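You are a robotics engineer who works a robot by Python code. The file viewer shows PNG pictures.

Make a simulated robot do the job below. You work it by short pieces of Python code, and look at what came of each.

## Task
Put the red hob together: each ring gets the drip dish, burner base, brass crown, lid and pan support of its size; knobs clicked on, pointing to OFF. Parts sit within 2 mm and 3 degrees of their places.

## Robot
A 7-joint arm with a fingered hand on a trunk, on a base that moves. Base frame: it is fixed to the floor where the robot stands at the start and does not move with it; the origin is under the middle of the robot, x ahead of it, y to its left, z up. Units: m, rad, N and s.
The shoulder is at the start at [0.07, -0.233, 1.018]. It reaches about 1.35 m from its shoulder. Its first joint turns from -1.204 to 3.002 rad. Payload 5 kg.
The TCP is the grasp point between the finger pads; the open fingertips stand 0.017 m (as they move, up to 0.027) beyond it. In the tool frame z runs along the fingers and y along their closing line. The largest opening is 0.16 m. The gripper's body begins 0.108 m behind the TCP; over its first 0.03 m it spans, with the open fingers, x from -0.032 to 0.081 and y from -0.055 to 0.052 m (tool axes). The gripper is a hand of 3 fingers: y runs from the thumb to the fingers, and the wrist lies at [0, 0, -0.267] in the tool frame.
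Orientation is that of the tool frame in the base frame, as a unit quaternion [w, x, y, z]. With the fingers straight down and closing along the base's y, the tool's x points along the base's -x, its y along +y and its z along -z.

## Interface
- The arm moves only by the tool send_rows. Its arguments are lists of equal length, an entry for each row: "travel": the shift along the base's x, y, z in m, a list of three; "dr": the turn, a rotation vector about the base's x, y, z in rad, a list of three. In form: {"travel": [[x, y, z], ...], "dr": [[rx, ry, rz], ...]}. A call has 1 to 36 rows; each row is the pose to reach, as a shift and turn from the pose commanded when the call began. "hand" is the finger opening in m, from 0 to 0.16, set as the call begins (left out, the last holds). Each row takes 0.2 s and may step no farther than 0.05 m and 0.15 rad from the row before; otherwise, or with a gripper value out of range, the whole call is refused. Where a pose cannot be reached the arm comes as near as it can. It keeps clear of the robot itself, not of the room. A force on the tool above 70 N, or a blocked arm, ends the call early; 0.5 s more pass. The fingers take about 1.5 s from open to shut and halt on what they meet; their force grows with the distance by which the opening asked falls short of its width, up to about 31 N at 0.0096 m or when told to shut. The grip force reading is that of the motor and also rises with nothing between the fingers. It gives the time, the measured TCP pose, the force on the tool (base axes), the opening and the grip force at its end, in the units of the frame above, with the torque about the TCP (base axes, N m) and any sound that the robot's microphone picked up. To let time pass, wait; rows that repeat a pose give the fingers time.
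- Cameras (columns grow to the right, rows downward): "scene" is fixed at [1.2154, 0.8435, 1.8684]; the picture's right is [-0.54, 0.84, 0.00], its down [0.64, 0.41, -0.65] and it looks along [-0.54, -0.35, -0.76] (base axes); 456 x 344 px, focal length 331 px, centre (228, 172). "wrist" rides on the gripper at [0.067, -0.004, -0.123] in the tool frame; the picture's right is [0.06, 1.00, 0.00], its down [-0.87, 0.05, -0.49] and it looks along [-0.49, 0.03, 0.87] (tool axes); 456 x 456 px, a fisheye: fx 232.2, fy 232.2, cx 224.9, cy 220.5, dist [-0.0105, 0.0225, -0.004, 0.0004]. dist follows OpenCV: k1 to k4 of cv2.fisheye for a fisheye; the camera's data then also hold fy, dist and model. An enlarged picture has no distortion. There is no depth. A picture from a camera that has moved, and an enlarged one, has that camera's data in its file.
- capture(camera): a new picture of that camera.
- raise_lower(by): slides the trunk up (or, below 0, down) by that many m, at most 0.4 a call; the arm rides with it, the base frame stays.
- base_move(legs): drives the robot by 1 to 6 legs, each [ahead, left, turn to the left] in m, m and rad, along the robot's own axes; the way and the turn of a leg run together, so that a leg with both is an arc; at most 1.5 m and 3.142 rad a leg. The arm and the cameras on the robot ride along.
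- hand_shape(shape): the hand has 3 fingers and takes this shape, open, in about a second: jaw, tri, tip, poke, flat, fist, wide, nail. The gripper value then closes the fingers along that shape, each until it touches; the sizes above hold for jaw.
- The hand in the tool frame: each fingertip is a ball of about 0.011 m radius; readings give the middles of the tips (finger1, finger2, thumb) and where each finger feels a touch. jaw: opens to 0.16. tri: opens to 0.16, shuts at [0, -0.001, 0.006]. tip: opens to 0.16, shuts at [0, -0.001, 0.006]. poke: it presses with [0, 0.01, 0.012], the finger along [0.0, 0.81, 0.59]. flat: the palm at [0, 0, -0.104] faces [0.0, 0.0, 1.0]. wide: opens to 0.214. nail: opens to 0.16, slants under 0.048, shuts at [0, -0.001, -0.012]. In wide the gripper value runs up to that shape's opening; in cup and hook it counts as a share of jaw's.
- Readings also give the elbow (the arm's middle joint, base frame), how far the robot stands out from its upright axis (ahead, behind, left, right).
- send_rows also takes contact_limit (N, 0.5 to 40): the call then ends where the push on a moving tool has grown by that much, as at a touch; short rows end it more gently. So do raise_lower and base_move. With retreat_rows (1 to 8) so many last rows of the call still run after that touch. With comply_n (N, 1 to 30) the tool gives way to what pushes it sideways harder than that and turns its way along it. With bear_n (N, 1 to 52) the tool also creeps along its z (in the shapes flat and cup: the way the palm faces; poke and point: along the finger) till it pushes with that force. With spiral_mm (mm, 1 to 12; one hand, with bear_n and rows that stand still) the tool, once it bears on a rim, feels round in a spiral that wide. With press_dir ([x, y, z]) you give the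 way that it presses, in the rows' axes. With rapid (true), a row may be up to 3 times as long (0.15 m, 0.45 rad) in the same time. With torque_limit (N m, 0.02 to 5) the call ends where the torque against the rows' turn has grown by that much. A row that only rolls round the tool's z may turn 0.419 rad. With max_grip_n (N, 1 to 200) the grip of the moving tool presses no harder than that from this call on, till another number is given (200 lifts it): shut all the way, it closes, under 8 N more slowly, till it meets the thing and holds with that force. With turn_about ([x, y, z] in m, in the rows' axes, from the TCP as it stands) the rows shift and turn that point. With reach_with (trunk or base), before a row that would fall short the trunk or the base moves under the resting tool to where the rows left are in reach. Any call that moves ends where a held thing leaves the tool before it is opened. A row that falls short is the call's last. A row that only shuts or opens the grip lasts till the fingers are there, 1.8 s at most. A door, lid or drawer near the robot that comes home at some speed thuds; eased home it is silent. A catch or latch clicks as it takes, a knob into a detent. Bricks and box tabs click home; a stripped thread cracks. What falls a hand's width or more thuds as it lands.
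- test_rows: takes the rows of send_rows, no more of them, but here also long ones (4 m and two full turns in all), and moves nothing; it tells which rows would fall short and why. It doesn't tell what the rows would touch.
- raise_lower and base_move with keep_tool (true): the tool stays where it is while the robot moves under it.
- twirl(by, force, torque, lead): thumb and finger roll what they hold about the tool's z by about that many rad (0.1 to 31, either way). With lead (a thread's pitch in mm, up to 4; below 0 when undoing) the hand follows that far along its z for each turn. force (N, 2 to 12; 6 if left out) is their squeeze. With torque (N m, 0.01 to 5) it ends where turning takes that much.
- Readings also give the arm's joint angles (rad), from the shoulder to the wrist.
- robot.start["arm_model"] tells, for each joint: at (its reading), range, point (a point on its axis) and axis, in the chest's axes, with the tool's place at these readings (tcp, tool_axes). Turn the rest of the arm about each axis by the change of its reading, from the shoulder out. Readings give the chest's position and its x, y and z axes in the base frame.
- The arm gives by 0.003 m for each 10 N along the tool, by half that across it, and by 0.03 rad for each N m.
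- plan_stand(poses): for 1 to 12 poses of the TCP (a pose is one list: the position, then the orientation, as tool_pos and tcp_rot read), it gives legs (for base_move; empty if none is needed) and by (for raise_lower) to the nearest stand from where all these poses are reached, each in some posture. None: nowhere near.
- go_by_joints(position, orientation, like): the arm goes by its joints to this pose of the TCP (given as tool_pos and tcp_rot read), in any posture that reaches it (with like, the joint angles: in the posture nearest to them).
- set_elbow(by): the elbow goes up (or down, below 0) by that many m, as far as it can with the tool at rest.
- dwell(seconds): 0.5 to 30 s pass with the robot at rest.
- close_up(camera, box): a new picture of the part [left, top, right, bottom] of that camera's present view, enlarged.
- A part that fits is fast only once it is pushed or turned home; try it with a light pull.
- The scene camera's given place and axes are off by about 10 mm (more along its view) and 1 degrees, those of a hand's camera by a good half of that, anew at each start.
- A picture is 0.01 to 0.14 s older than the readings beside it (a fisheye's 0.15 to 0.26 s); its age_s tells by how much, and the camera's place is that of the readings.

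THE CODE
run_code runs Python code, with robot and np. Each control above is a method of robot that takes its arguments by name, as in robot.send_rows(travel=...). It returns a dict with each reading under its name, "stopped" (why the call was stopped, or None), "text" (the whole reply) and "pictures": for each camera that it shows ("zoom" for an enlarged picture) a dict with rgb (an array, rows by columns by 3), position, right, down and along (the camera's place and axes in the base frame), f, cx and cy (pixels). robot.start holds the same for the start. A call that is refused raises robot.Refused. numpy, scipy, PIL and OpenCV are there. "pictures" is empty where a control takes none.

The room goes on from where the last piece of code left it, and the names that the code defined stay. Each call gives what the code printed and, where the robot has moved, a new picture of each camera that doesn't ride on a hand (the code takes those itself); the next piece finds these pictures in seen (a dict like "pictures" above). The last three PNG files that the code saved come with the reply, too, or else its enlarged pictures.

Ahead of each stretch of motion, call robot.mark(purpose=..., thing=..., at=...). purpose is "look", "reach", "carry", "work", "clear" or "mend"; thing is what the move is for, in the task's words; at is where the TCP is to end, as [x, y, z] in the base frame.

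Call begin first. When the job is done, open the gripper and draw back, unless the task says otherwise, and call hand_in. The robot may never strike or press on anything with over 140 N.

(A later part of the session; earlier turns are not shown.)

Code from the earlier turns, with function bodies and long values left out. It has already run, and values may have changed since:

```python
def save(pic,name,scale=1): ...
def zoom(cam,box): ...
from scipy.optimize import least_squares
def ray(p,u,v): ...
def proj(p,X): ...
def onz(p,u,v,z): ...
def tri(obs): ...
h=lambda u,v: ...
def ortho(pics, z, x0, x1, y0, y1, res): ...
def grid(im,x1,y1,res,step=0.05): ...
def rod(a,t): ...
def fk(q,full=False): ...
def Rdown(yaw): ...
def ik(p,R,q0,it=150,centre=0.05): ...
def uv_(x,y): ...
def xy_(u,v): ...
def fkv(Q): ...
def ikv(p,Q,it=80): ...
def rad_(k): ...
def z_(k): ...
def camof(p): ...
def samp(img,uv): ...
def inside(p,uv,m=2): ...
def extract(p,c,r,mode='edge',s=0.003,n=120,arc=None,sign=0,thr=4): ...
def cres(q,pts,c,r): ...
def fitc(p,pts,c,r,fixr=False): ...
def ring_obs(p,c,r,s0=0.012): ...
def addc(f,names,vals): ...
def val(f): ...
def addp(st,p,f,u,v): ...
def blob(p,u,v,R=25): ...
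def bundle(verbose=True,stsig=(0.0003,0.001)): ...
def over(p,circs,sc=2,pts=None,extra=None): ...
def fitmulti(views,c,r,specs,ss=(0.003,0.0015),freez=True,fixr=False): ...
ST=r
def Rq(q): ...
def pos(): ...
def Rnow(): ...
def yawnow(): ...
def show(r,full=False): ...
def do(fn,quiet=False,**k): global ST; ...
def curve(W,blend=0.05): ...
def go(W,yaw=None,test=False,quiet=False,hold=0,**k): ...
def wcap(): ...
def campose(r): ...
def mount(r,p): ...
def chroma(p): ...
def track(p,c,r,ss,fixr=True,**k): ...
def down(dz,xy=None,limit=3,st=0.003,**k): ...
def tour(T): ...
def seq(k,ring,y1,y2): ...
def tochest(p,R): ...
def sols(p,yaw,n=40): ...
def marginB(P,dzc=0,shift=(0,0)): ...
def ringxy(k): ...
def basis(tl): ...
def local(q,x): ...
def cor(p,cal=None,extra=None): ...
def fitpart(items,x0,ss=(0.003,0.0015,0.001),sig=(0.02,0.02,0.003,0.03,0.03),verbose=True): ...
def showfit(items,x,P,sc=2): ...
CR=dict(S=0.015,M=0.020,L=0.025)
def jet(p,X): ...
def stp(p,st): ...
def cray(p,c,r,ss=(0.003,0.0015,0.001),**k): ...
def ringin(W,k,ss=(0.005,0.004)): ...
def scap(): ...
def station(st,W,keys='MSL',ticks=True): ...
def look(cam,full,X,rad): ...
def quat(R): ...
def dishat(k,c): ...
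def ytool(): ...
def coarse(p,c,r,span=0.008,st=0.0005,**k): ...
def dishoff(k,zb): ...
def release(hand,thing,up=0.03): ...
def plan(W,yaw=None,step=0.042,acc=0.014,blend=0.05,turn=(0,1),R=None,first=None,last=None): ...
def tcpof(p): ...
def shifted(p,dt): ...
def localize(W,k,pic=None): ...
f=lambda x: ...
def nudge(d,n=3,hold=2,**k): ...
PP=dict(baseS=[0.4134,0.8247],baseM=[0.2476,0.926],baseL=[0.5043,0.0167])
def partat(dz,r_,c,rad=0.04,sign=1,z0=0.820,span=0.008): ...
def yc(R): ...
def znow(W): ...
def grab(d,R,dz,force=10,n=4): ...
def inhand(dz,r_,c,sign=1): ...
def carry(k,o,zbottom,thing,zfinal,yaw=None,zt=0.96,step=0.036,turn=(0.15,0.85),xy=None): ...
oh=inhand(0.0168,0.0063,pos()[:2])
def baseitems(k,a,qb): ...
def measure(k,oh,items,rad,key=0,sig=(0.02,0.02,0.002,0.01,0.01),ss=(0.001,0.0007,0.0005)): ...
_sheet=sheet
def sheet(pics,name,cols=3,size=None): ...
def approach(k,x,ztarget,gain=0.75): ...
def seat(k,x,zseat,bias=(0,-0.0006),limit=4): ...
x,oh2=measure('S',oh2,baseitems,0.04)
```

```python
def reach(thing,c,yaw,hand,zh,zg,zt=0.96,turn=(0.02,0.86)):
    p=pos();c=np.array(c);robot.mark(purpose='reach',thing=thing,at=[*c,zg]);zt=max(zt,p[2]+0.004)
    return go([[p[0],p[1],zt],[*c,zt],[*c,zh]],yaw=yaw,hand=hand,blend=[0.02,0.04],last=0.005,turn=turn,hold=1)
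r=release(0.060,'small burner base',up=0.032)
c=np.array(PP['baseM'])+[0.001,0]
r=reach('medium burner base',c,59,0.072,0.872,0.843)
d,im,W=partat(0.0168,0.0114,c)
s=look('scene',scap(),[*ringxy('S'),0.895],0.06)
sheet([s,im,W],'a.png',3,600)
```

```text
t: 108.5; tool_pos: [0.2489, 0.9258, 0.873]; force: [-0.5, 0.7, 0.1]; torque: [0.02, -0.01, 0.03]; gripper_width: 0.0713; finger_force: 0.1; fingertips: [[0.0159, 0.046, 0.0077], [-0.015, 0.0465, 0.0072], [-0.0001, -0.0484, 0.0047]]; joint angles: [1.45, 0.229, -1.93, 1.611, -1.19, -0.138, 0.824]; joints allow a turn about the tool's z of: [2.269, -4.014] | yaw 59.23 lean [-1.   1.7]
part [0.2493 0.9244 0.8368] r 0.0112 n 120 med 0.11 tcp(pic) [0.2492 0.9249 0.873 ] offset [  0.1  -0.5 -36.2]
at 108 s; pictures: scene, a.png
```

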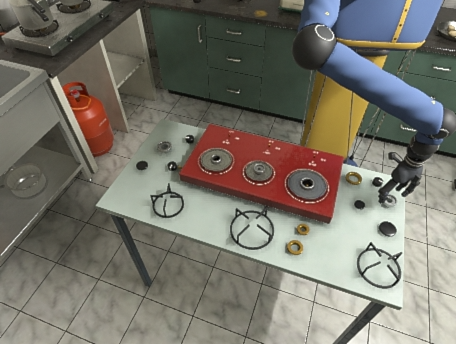

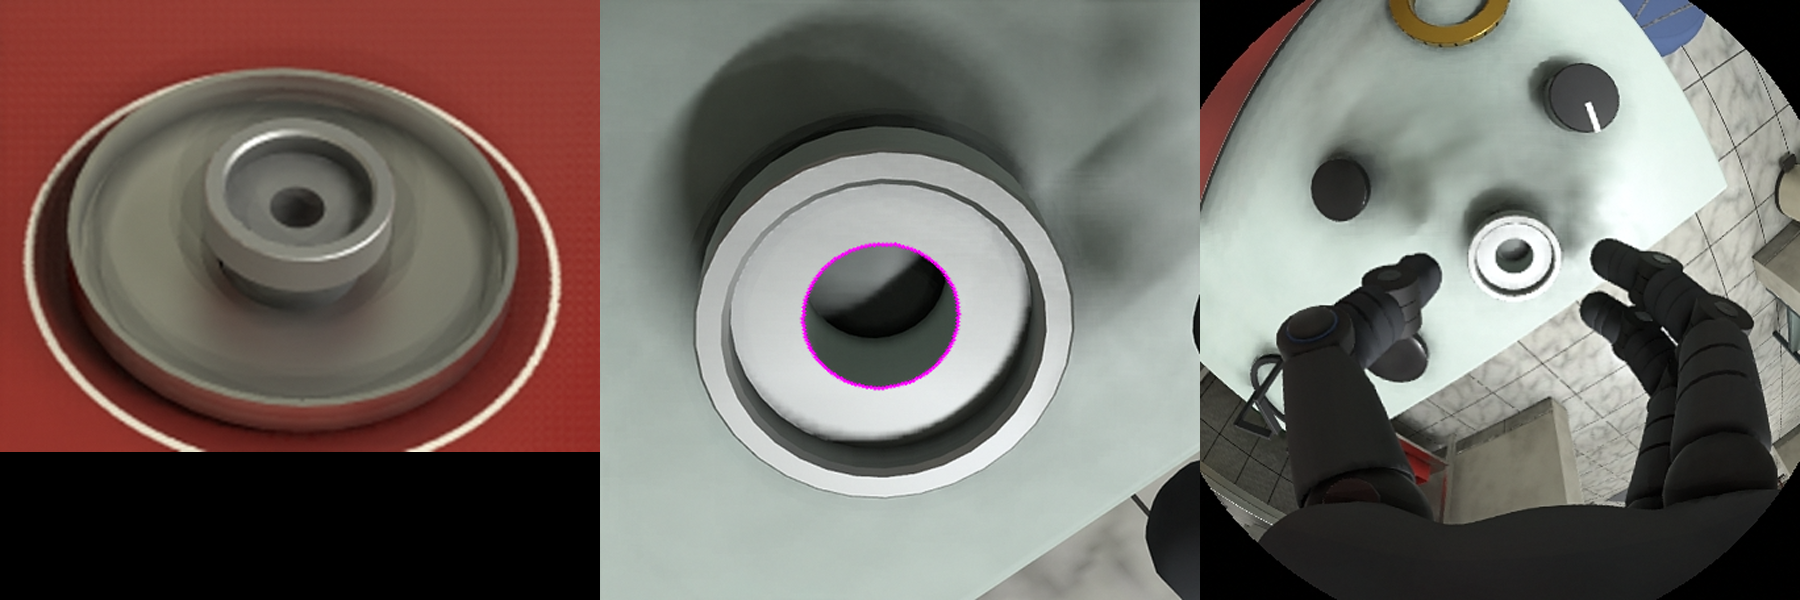

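```python
r=grab(d,0.027,0.843-znow(W))
assert 0.04<r['gripper_width']<0.054
oh=inhand(0.0168,0.0114,pos()[:2]);oh[2]=(oh[2]+pos()[2]-0.82)/2
r=carry('M',oh,0.9025,'medium burner base',0.8835,yaw=59,zt=0.965,step=0.04)
assert not r['stopped']
x,oh2=measure('M',oh,baseitems,0.045)
```

```text
at [0.2506 0.9233 0.8431] [-0.9, 0.9, -0.2] None
t: 110.8; tool_pos: [0.2509, 0.9233, 0.8433]; force: [0.4, -0.1, -0.5]; mean force: [-0.37, 0.12, 0.01]; torque: [-0.05, 0.05, 0.02]; gripper_width: 0.0469; finger_force: 9.9; fingertips: [[0.0156, 0.0336, 0.0063], [-0.0151, 0.0338, 0.0061], [-0.0004, -0.0341, 0.0041]]; touch: [[0.0118, 0.0261, 0.0023], [-0.0111, 0.0264, 0.005], [-0.0007, -0.0246, 0.003]]; joint angles: [1.421, 0.22, -1.955, 1.578, -1.154, -0.155, 0.799]; joints allow a turn about the tool's z of: [2.269, -4.014] | yaw 59.23 lean [0.8 2.7]
in hand [-1.8  1.1 22.4] r 0.0114 118 0.4
t: 116.3; tool_pos: [0.4768, 0.2783, 0.9229]; force: [0.0, 0.5, -0.1]; mean force: [0.19, 0.1, 0.0]; torque: [-0.01, -0.01, 0.01]; gripper_width: 0.0459; finger_force: 9.5; fingertips: [[0.0156, 0.0336, 0.0063], [-0.0151, 0.0338, 0.0061], [-0.0004, -0.0341, 0.0041]]; touch: [[0.0107, 0.0252, 0.0035], [-0.0112, 0.0269, 0.0049], [-0.001, -0.0246, 0.0033]]; joint angles: [1.667, 1.295, -2.105, 1.777, -1.138, -0.072, -0.086]; joints allow a turn about the tool's z of: [3.142, -2.967] | yaw 58.67 lean [-3.3 -6.4]
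loc M [-0.8 -0.4  0.4] n 170 med 0.12
fit [0.4775 0.2801 0.9023] tilt deg [-0.5  1.6] n [120, 40, 120, 45] med [0.22, 0.29, 0.32, 0.22]
predicted [0.4773 0.281  0.9003] to ring (mm) [0.6 0.6]
at 116 s; pictures: scene, a.png
```

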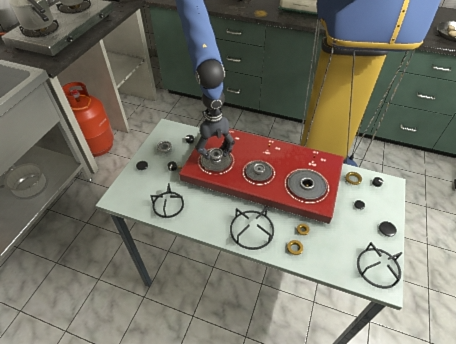

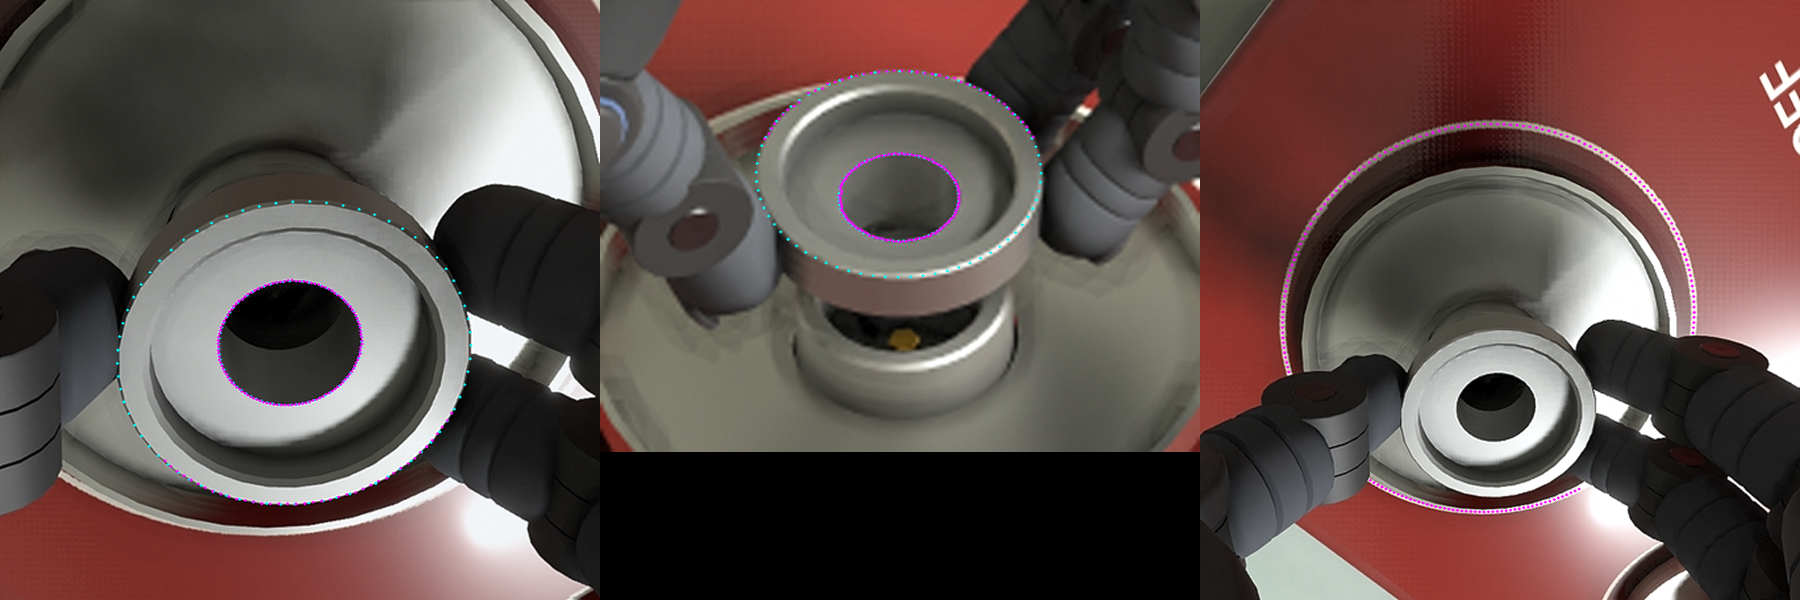

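```python
r=seat('M',x,0.8835,bias=(-0.0002,-0.0011))
x,oh2=measure('M',oh2,baseitems,0.045)
```

```text
t: 118.2; tool_pos: [0.4788, 0.2787, 0.9103]; force: [1.2, 0.3, -0.2]; torque: [0.0, -0.04, 0.02]; gripper_width: 0.0416; finger_force: 10.1; fingertips: [[0.0156, 0.028, 0.005], [-0.0151, 0.0338, 0.0061], [-0.0002, -0.0317, 0.0044]]; touch: [[0.0103, 0.0245, -0.0032], [-0.0115, 0.027, 0.004], [-0.0006, -0.0232, 0.0026]]; joint angles: [1.642, 1.29, -2.105, 1.765, -1.115, -0.077, -0.091]; joints allow a turn about the tool's z of: [3.142, -2.967]; stopped in row 7: the force on the tool changed by as much as was asked; the commanded pose now lies on the row's line, as far along as the tool got | yaw 58.67 lean [ 0.2 -4.5]
sank 0.0126 of 0.0188
loc M [ 0.3 -1.   0.7] n 160 med 0.2
fit [0.476  0.2818 0.8893] tilt deg [ 3.4 -0.3] n [45, 10, 83, 35] med [0.85, 1.28, 0.61, 0.97]
predicted [0.4782 0.2796 0.8894] to ring (mm) [ 2.1 -1. ]
at 118 s; pictures: scene, a.png
```

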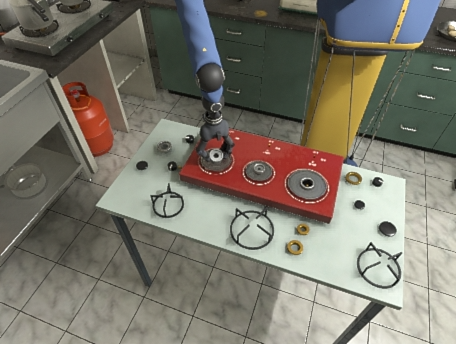

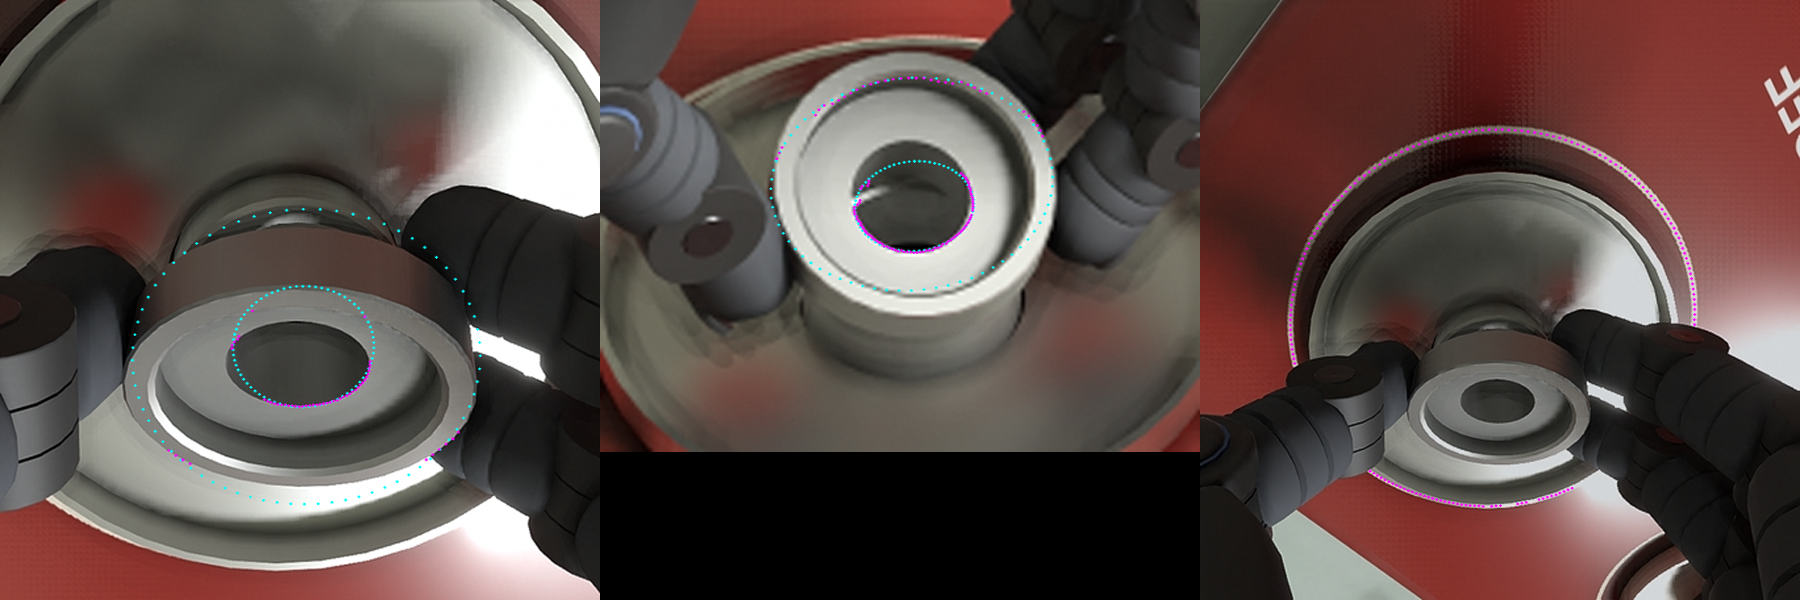

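```python
W=wcap();S=scap();dt,pr,rp=localize(W,'M');tp,Rp=tcpof(W);X=np.r_[ringxy('M'),0.905]
b=look('wrist',W,X,0.045);a=look('scene',S,X,0.045);qb=shifted(b,dt)
sheet([b,a],'a.png',2,900)
```

```text
loc M [ 0.3 -1.   0.7] n 160 med 0.21
at 118 s; pictures: a.png
```

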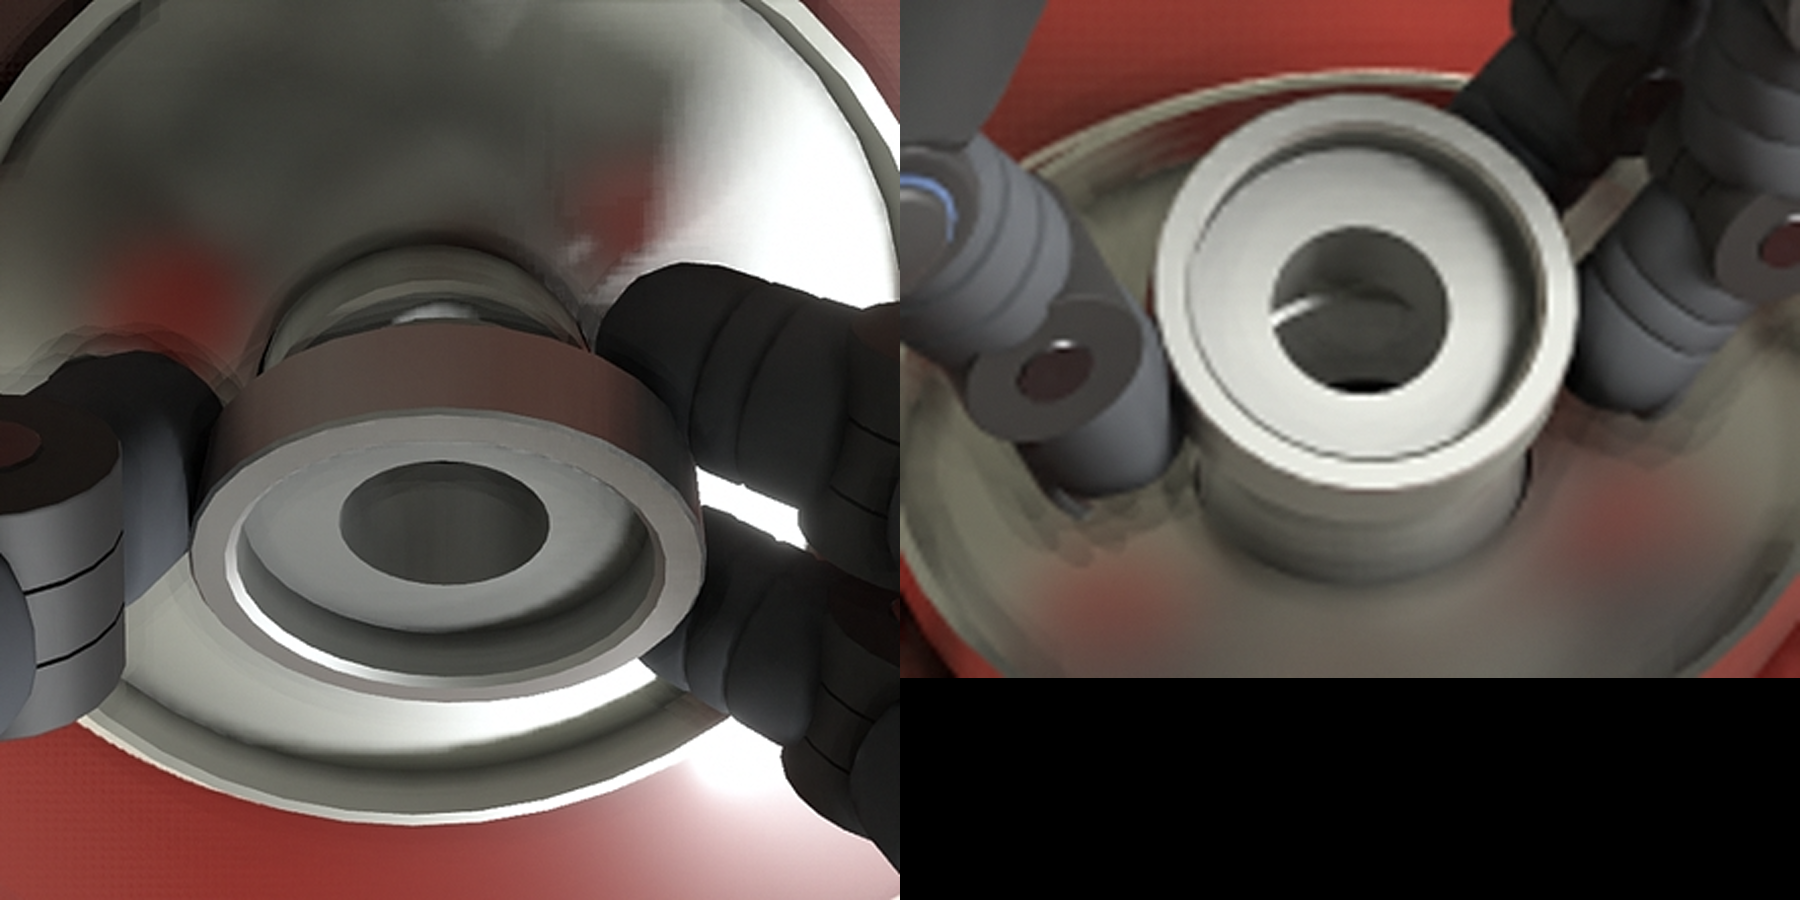

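```python
sc=456/900
ba=np.array([[370,310],[460,226],[549,312],[462,394],[400,248],[525,370]])*sc; ra=np.array([[258,290],[330,140],[465,95],[610,150],[678,300],[620,430],[470,489],[320,430]])*sc
bb=np.array([[340,523],[445,461],[550,522],[445,584],[375,478],[520,566]])*sc; rb=np.array([[190,555],[290,440],[445,408],[620,450],[705,550],[630,660],[450,701],[270,660]])*sc
f=lambda x:np.r_[cres(local(cor(a),x),ba,[0,0,0.0168],0.0114),cres(local(qb,x),bb,[0,0,0.0168],0.0114),cres(local(cor(a),x),ra,[0,0,0.023],0.0268),cres(local(qb,x),rb,[0,0,0.023],0.0268)]
so=least_squares(f,[*ringxy('M')-0.003,0.892,0.2,0.35],x_scale=[1e-3]*3+[1e-2]*2);print(so.x,np.abs(so.fun).round(1))
it=[(qb,0.0168,0.0113,dict(sign=1)),(qb,0.023,0.0267,dict(arc=('far',60))),(a,0.0168,0.0113,dict(sign=1)),(a,0.023,0.0267,dict(arc=('far',90)))]
xb,P=fitpart(it,so.x,ss=(0.001,0.0006));sheet(showfit(it,xb,P),'a.png',2)
B=basis(xb[3:]);n=B[2];print('normal',n,np.degrees(np.arccos(n[2])),'azimuth',np.degrees(np.arctan2(n[1],n[0])))
print('ring',ringxy('M'),'bottom in tool',Rp.T@(xb[:3]-tp-dt),'normal in tool',Rp.T@n,'tcp',tp+dt)
for nm,tt in zip(('f1','f2','th'),ST['fingertips']):
    l=B@(tp+dt+Rp@np.array(tt)-xb[:3]);print(nm,'r %.4f z %.4f'%(np.hypot(*l[:2]),l[2]))
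```

```text
[0.47452067 0.27647103 0.89495433 0.24976171 0.36256239] [0.  0.  0.3 0.3 1.3 0.4 0.1 0.9 1.  1.6 0.3 1.6 2.7 2.4 0.2 1.7 0.6 2.  1.9 1.1 0.3 0.2 0.5 2.2 1.7 0.3 0.4 0.3]
fit [0.4743 0.2768 0.8947] tilt deg [15.  19.2] n [120, 40, 119, 60] med [0.6, 0.31, 0.31, 0.76]
normal [0.24128491 0.30820308 0.92021327] 23.042720048054182 azimuth 51.943446859190765
ring [0.47808833 0.28076042] bottom in tool [0.00323335 0.00235714 0.01545505] normal in tool [-0.38661669 -0.04396251 -0.92123003] tcp [0.47805022 0.27838976 0.91016073]
f1 r 0.0301 z 0.0037
f2 r 0.0347 z 0.0143
th r 0.0335 z 0.0130
at 118 s; pictures: a.png
```

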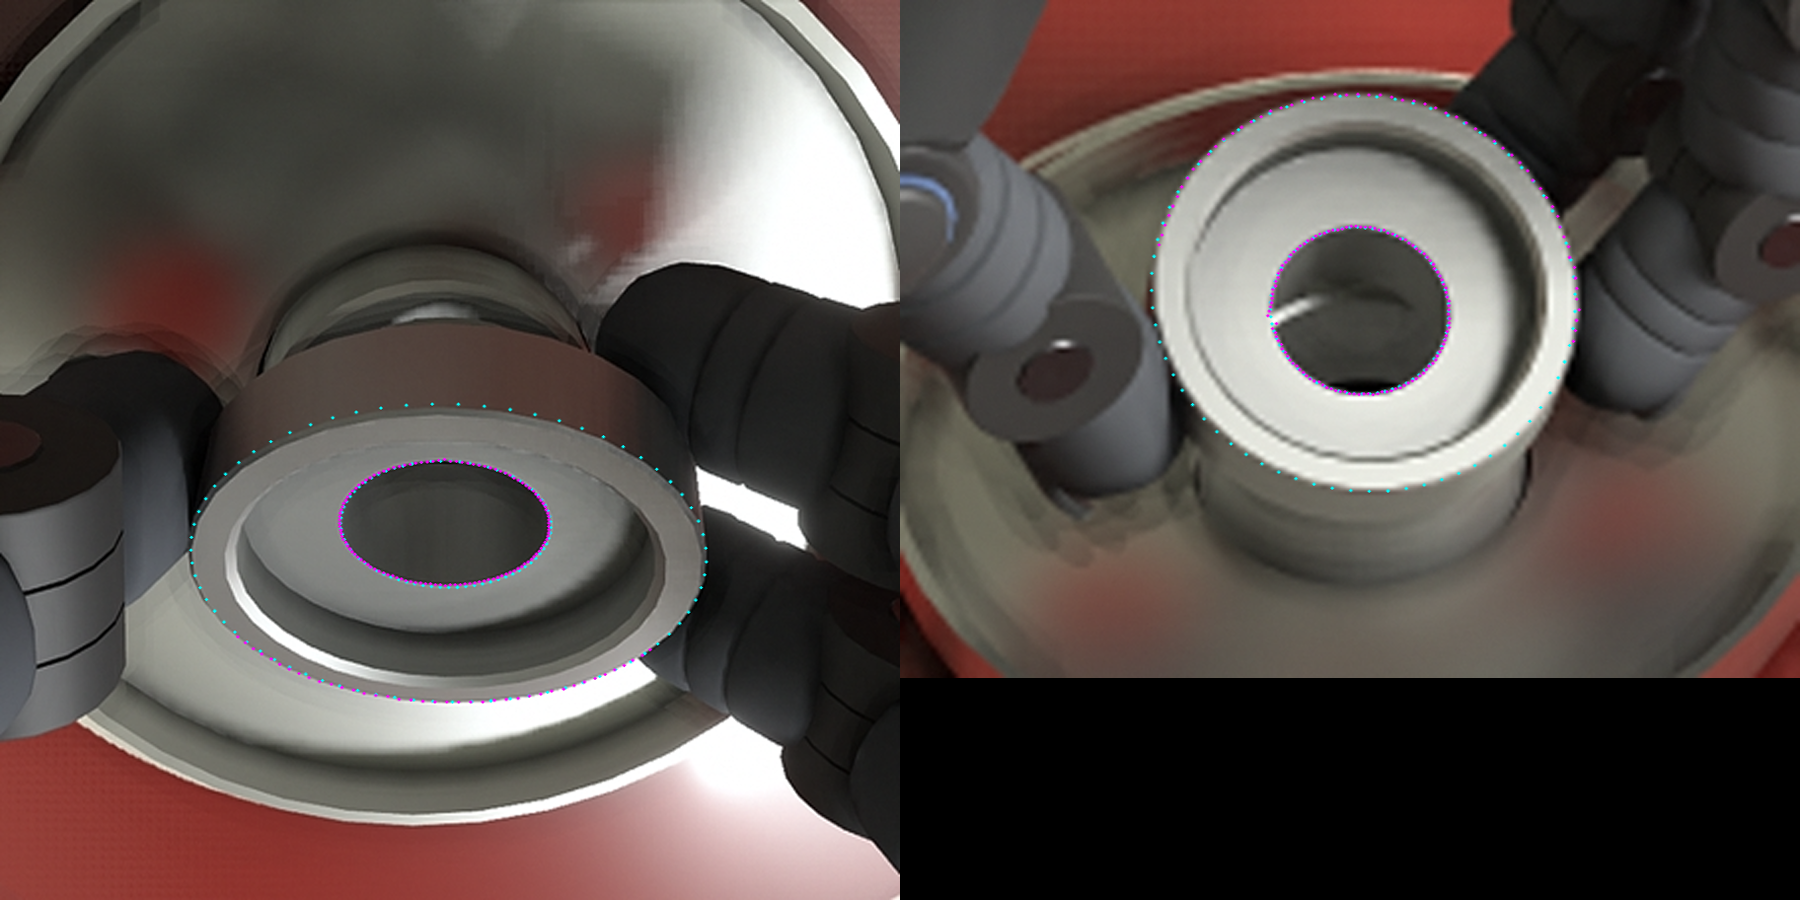

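```python
robot.mark(purpose='mend',thing='medium burner base',at=[*ringxy('M'),0.90])
ax=np.cross(n,[0,0,1]);ax/=np.linalg.norm(ax);rv=ax*np.radians(20)
ta=xb[:3]-tp-dt;D=np.r_[ringxy('M')-xb[:2]+0.0003,0.005]
fr=np.array([0.08,0.25,0.5,0.75,0.92,1,1,1]);fz=np.array([0.4,0.8,1,1,1,1,1,1])
rows=dict(travel=np.c_[np.outer(fr,D[:2]),fz*D[2]].round(5).tolist(),dr=np.outer(fr,rv).round(5).tolist(),turn_about=ta.round(5).tolist())
print(robot.test_rows(travel=rows['travel'],dr=rows['dr'])['text'])
oh=Rp.T@ta;nh=Rp.T@n
r=do('send_rows',**rows)
def measure(k,oh,items,rad,key=0,sig=(0.02,0.02,0.002,0.01,0.01),ss=(0.001,0.0007,0.0005),nh=None):
    W=wcap();S=scap();dt,pr,rp=localize(W,k);tp,Rp=tcpof(W);X=tp+dt+Rp@oh
    tl=np.zeros(2) if nh is None else (Rp@nh)[:2]/(Rp@nh)[2]
    b=look('wrist',W,X-dt+[0,0,0.012],rad);a=look('scene',S,X+[0,0,0.012],rad);qb=shifted(b,dt);it=items(k,a,qb)
    x0=np.r_[X,tl];c1=coarse(local(qb,x0),[0,0,it[key][1]],it[key][2],span=0.004,st=0.0004,sign=it[key][3].get('sign',0));x0[:2]+=c1[:2]
    x,P=fitpart(it,x0,ss=ss,sig=sig)
    print('predicted',X.round(4),'to ring (mm)',((ringxy(k)-x[:2])*1e3).round(1))
    sheet(showfit(it,x,P,1.5)+[over(shifted(pr,dt),[],1.5,rp)],'a.png',3)
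    return x,Rp.T@(x[:3]-tp-dt)
x,oh2=measure('M',oh,baseitems,0.045,sig=(0.02,0.02,0.003,0.1,0.1),ss=(0.0015,0.001,0.0007,0.0005),nh=nh)
```

```text
every row is in reach
fingertips at the last pose, as now bent (base frame): [[0.452, 0.287, 0.905], [0.461, 0.315, 0.914], [0.51, 0.268, 0.913]]
t: 119.9; tool_pos: [0.4779, 0.2781, 0.9161]; force: [-1.2, 0.5, -0.5]; mean force: [0.36, 0.18, -0.41]; torque: [-0.03, 0.04, 0.0]; gripper_width: 0.0414; finger_force: 10.1; fingertips: [[0.0156, 0.028, 0.005], [-0.0151, 0.0338, 0.0061], [-0.0002, -0.0317, 0.0044]]; touch: [[0.0095, 0.0247, -0.003], [-0.0116, 0.0279, 0.0042], [-0.0018, -0.023, 0.0026]]; joint angles: [1.585, 1.506, -2.075, 1.88, -0.756, -0.11, -0.253]; joints allow a turn about the tool's z of: [3.142, -2.618] | yaw 58.48 lean [206.3 268. ]
loc M [-1.  -0.   0.9] n 110 med 0.17
fit [0.4772 0.2808 0.9005] tilt deg [3.1 3.7] n [120, 40, 120, 46] med [0.17, 0.15, 0.28, 0.48]
predicted [0.4773 0.2809 0.901 ] to ring (mm) [ 0.9 -0. ]
at 120 s; pictures: scene, a.png
```

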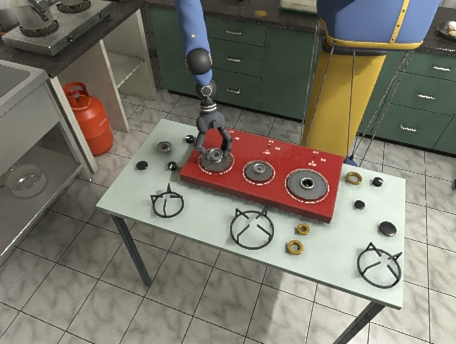

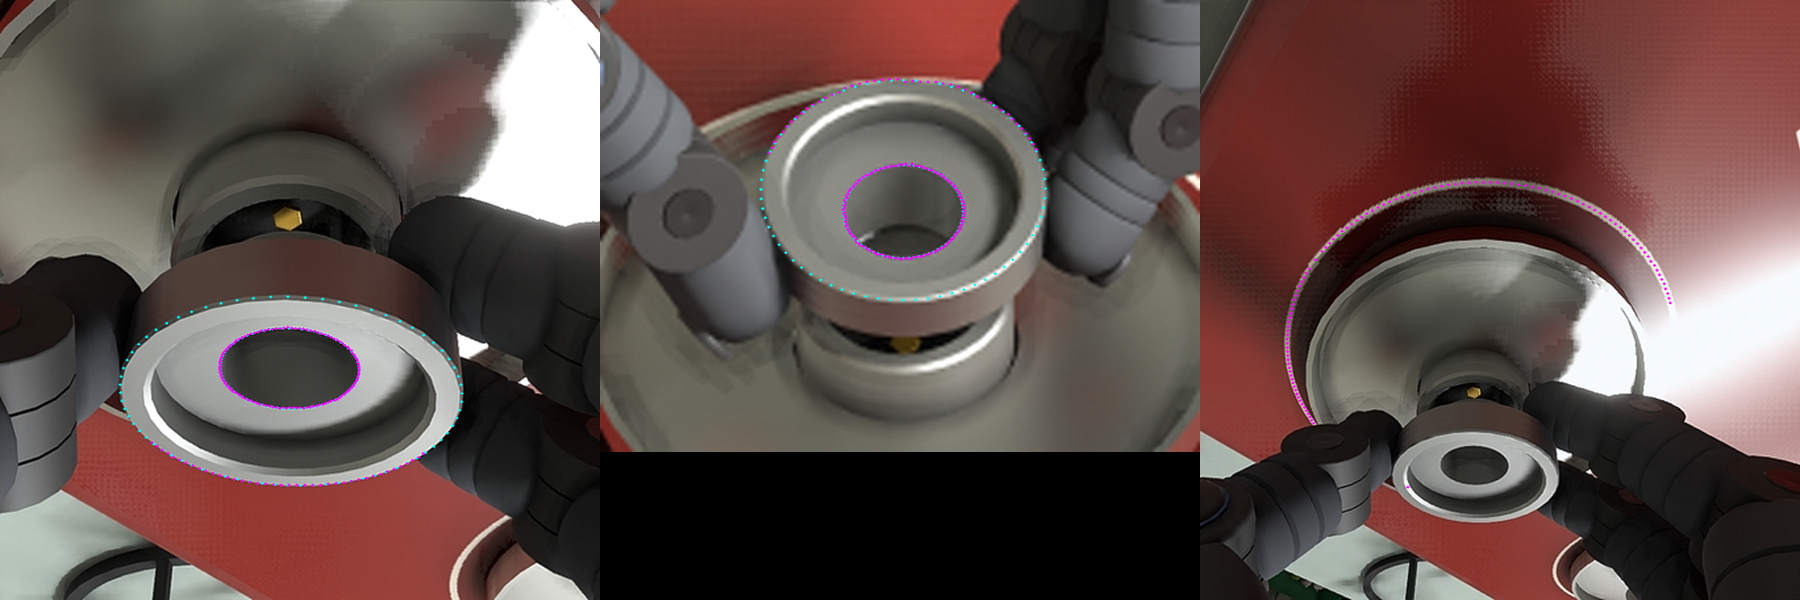

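```python
def tiltin(x):
    W=wcap();return tcpof(W)[1].T@basis(x[3:])[2]
nh=tiltin(x)
r=nudge([0.0011,0.0002,-0.003],n=2,hold=2,quiet=True)
x,oh2=measure('M',oh2,baseitems,0.045,sig=(0.02,0.02,0.003,0.1,0.1),nh=nh)
```

```text
loc M [-0.8  1.1 -0.2] n 107 med 0.18
fit [0.478  0.2811 0.8973] tilt deg [2.8 3.5] n [120, 40, 120, 46] med [0.2, 0.23, 0.25, 0.26]
predicted [0.4781 0.2813 0.897 ] to ring (mm) [ 0.1 -0.4]
at 121 s; pictures: scene, a.png
```

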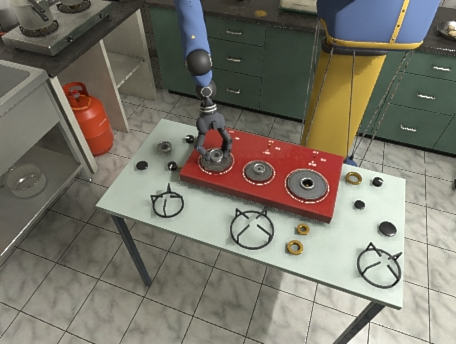

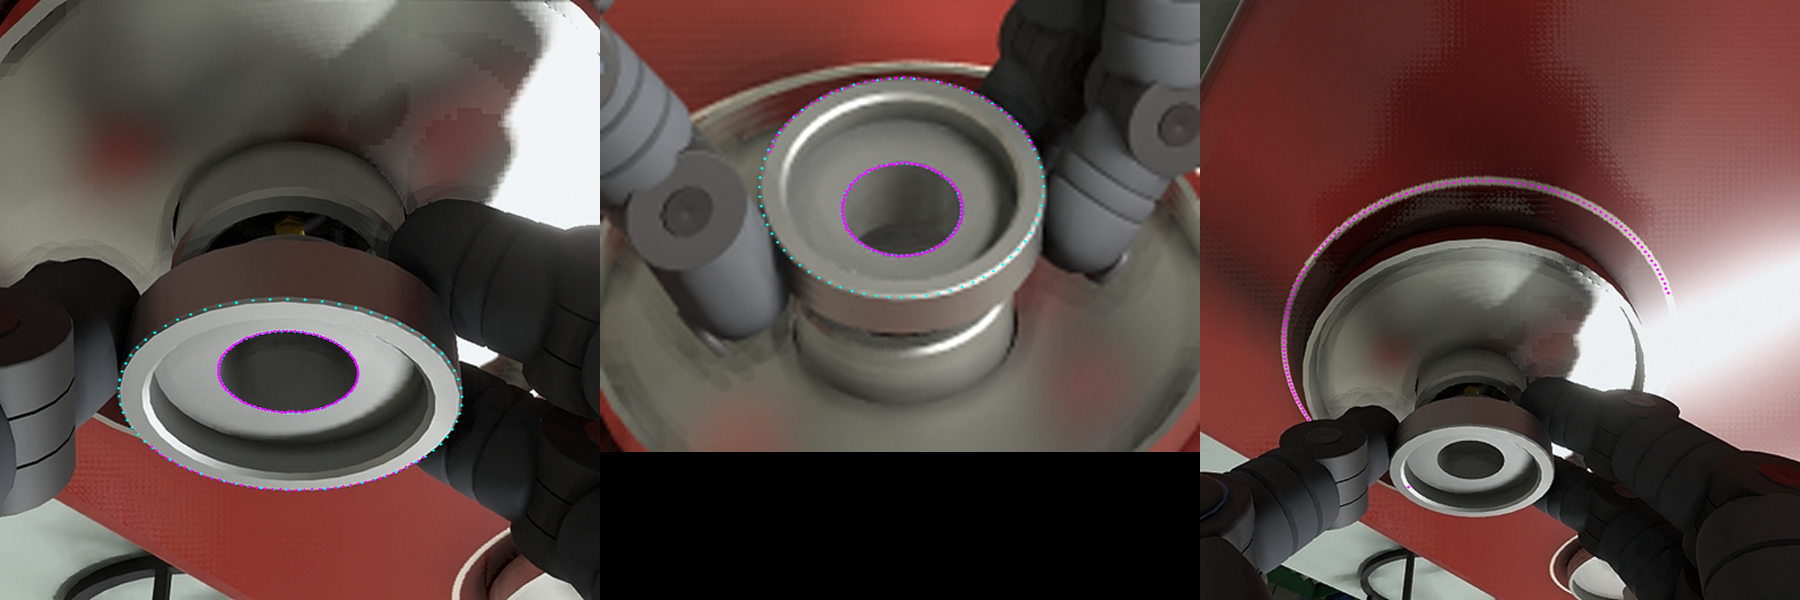

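```python
r=down(0.009,pos()[:2]+[0.0001,-0.0001],limit=4,st=0.0025)
x,oh2=measure('M',oh2,baseitems,0.045,sig=(0.02,0.02,0.003,0.1,0.1),ss=(0.0015,0.001,0.0007,0.0005),nh=nh)
```

```text
t: 122.2; tool_pos: [0.478, 0.279, 0.9074]; force: [-0.9, 0.4, 0.7]; torque: [0.0, 0.05, -0.03]; gripper_width: 0.0418; finger_force: 9.8; fingertips: [[0.0147, 0.0286, 0.0046], [-0.0151, 0.0338, 0.0061], [-0.0002, -0.0317, 0.0044]]; touch: [[0.0127, 0.0226, 0.009], [-0.0118, 0.0276, 0.0043], [-0.0006, -0.0228, 0.0035]]; joint angles: [1.569, 1.497, -2.077, 1.869, -0.737, -0.108, -0.257]; joints allow a turn about the tool's z of: [3.142, -2.618]; stopped in row 4: the force on the tool changed by as much as was asked; the commanded pose now lies on the row's line, as far along as the tool got | yaw 58.49 lean [204.6 267.1]
loc M [-0.4 -0.5 -1.1] n 106 med 0.17
fit [0.4775 0.2812 0.8917] tilt deg [2.2 2.7] n [120, 39, 120, 46] med [0.19, 0.23, 0.23, 0.34]
predicted [0.4774 0.2811 0.8918] to ring (mm) [ 0.6 -0.4]
at 122 s; pictures: scene, a.png
```

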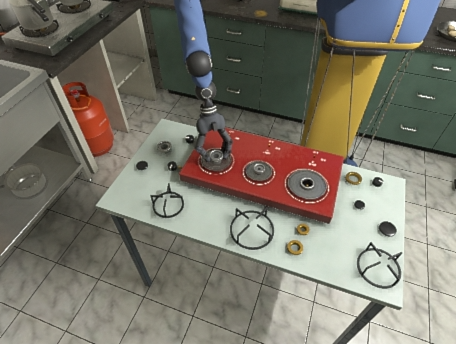

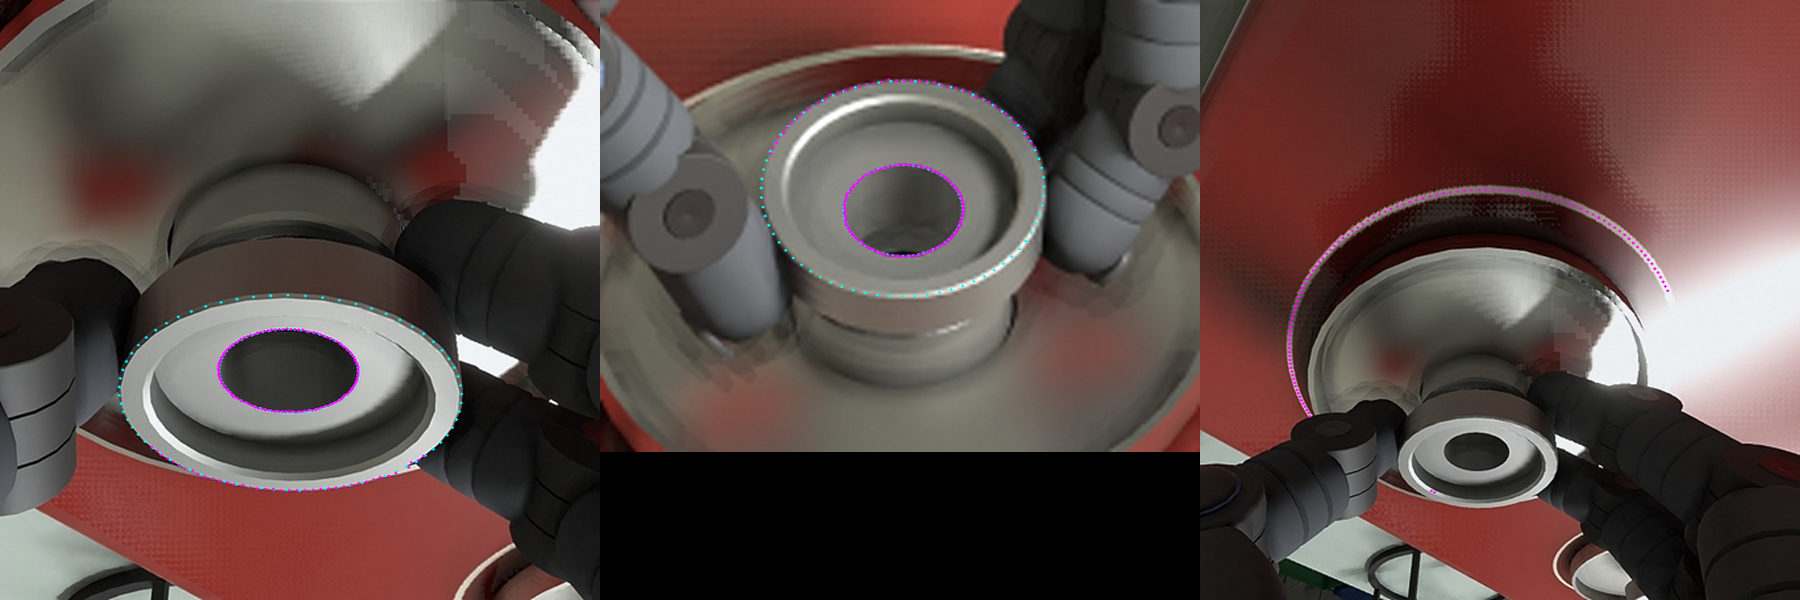

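```python
r=release(0.074,'medium burner base',up=0.04)
def check(k,z0,items,rad=0.045,sig=(0.02,0.02,0.004,0.1,0.1),ss=(0.0015,0.001,0.0007,0.0005),name='a.png'):
    W=wcap();S=scap();dt,pr,rp=localize(W,k);X=np.r_[ringxy(k),z0]
    b=look('wrist',W,X-dt+[0,0,0.012],rad);a=look('scene',S,X+[0,0,0.012],rad);qb=shifted(b,dt);it=items(k,a,qb)
    x,P=fitpart(it,np.r_[X,0,0],ss=ss,sig=sig);print('off ring (mm)',((x[:2]-ringxy(k))*1e3).round(1))
    sheet(showfit(it,x,P,1.5),name,2);return x
x=check('M',0.8835,baseitems)
```

```text
loc M [-0.3 -0.   1.2] n 159 med 0.28
fit [0.4787 0.2807 0.8823] tilt deg [ 0.2 -0.1] n [120, 37, 120, 31] med [0.17, 0.23, 0.24, 0.58]
off ring (mm) [ 0.6 -0.1]
at 125 s; pictures: scene, a.png
```

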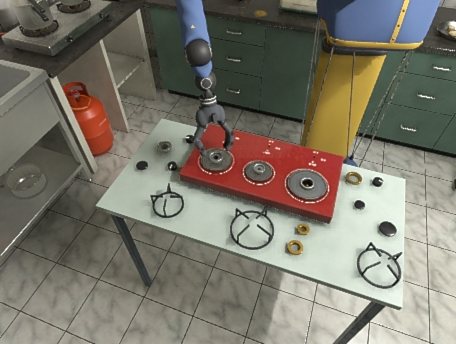

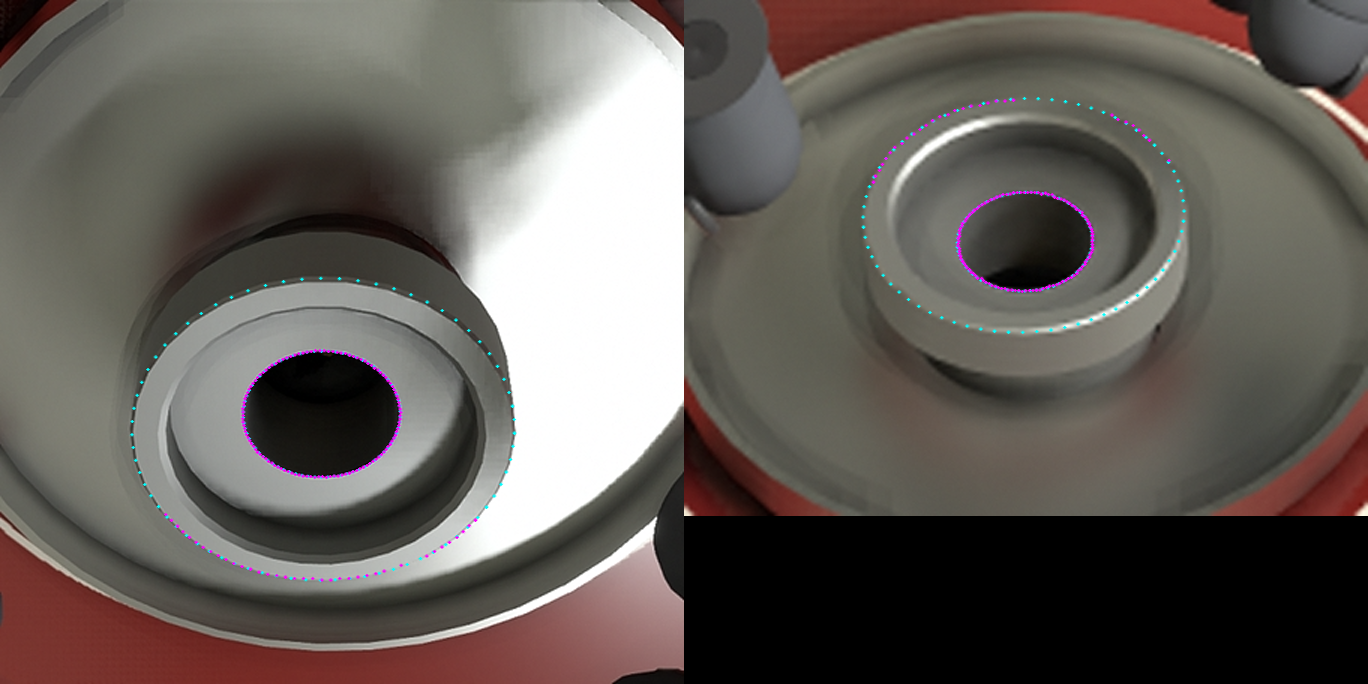

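```python
c=np.array(PP['baseL'])
r=reach('large burner base',c,59,0.082,0.872,0.843,zt=0.955,turn=(0.0,0.7))
d,im,W=partat(0.0168,0.0164,c,rad=0.045)
sheet([im,W],'a.png',2,600)
```

```text
t: 127.5; tool_pos: [0.5064, 0.0188, 0.8713]; force: [-1.2, 0.2, 0.0]; torque: [0.0, 0.0, 0.0]; gripper_width: 0.0816; finger_force: 0.1; fingertips: [[0.0151, 0.051, 0.0061], [-0.0146, 0.0509, 0.0069], [-0.0002, -0.0528, 0.005]]; joint angles: [1.489, 1.491, -2.028, 1.442, -1.028, 0.054, -0.585]; joints allow a turn about the tool's z of: [3.491, -2.443] | yaw 59.18 lean [5.2 3. ]
part [0.5055 0.0201 0.8368] r 0.0164 n 120 med 0.12 tcp(pic) [0.5059 0.0189 0.8721] offset [ -0.4   1.2 -35.3]
at 127 s; pictures: scene, a.png
```

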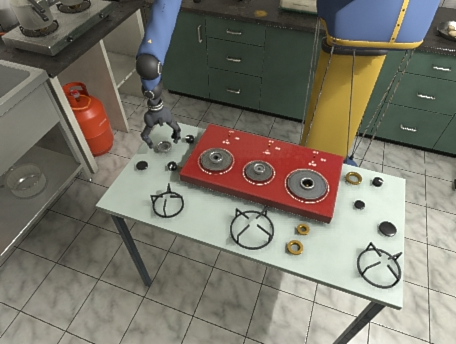

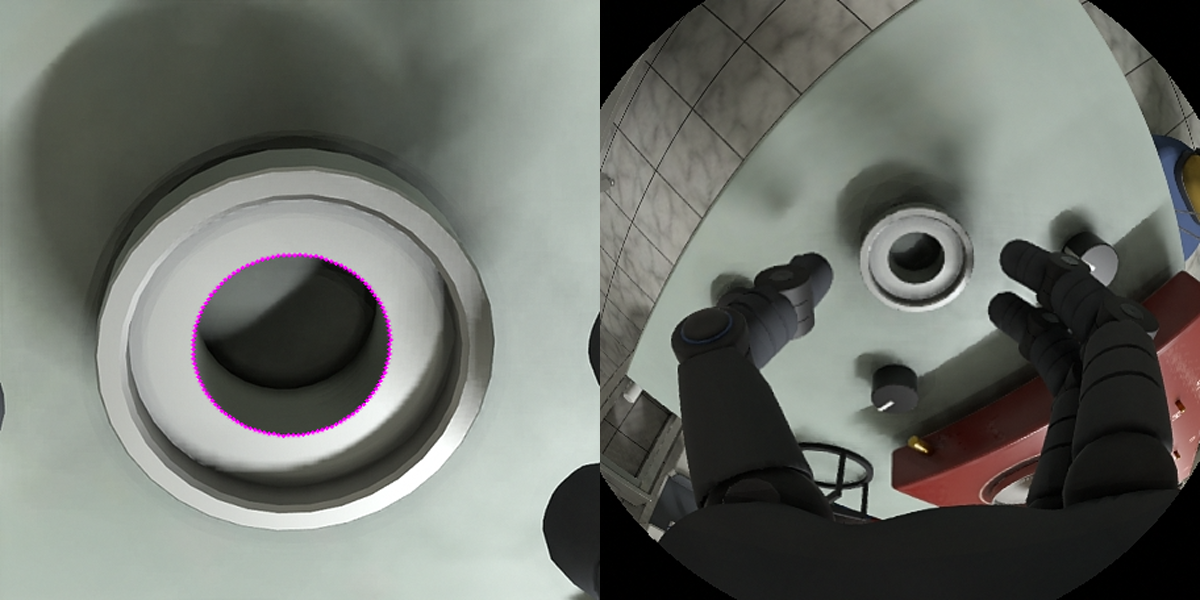

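```python
r=grab(d,0.032,0.8435-znow(W),force=16)
assert 0.048<r['gripper_width']<0.064
oh=inhand(0.0168,0.0164,pos()[:2]);oh[2]=(oh[2]+pos()[2]-0.82)/2
r=carry('L',oh,0.902,'large burner base',0.8825,yaw=59,zt=0.965,step=0.04,xy=ringxy('L')+[0.002,0.0005])
assert not r['stopped']
x,oh2=measure('L',oh,baseitems,0.05)
```

```text
at [0.505  0.0194 0.8432] [-0.3, 0.2, 0.3] None
t: 129.9; tool_pos: [0.505, 0.0194, 0.8431]; force: [0.0, 0.0, -0.1]; mean force: [0.1, -0.06, 0.02]; torque: [-0.01, 0.0, -0.02]; gripper_width: 0.0545; finger_force: 16.1; fingertips: [[0.0146, 0.0388, 0.0063], [-0.0149, 0.0379, 0.0064], [0.0002, -0.0384, 0.0047]]; touch: [[0.0105, 0.0324, 0.0061], [-0.0122, 0.0312, 0.0049], [0.0002, -0.03, 0.0036]]; joint angles: [1.438, 1.463, -2.04, 1.417, -0.965, 0.068, -0.574]; joints allow a turn about the tool's z of: [3.491, -2.443] | yaw 59.18 lean [5.2 3. ]
in hand [-0.5  1.3 22.9] r 0.0166 118 0.48
t: 135.4; tool_pos: [0.392, 0.6395, 0.9246]; force: [-0.2, -0.1, -1.1]; mean force: [0.01, -0.26, -0.58]; torque: [0.06, -0.02, -0.02]; gripper_width: 0.0541; finger_force: 16.0; fingertips: [[0.0148, 0.0381, 0.0059], [-0.0149, 0.0379, 0.0064], [0.0001, -0.0392, 0.0045]]; touch: [[0.0118, 0.0318, 0.0063], [-0.012, 0.0317, 0.0051], [-0.0002, -0.0297, 0.0023]]; joint angles: [1.541, 0.771, -1.943, 1.855, -1.197, -0.133, 0.515]; joints allow a turn about the tool's z of: [2.443, -3.665] | yaw 58.98 lean [-1.   1.7]
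loc L [-2.2  0.9  0.5] n 169 med 0.1
fit [0.3903 0.6413 0.9023] tilt deg [-1.9 -1.5] n [120, 40, 120, 42] med [0.18, 0.17, 0.23, 0.38]
predicted [0.3893 0.6417 0.9011] to ring (mm) [-0.6 -1. ]
at 135 s; pictures: scene, a.png
```

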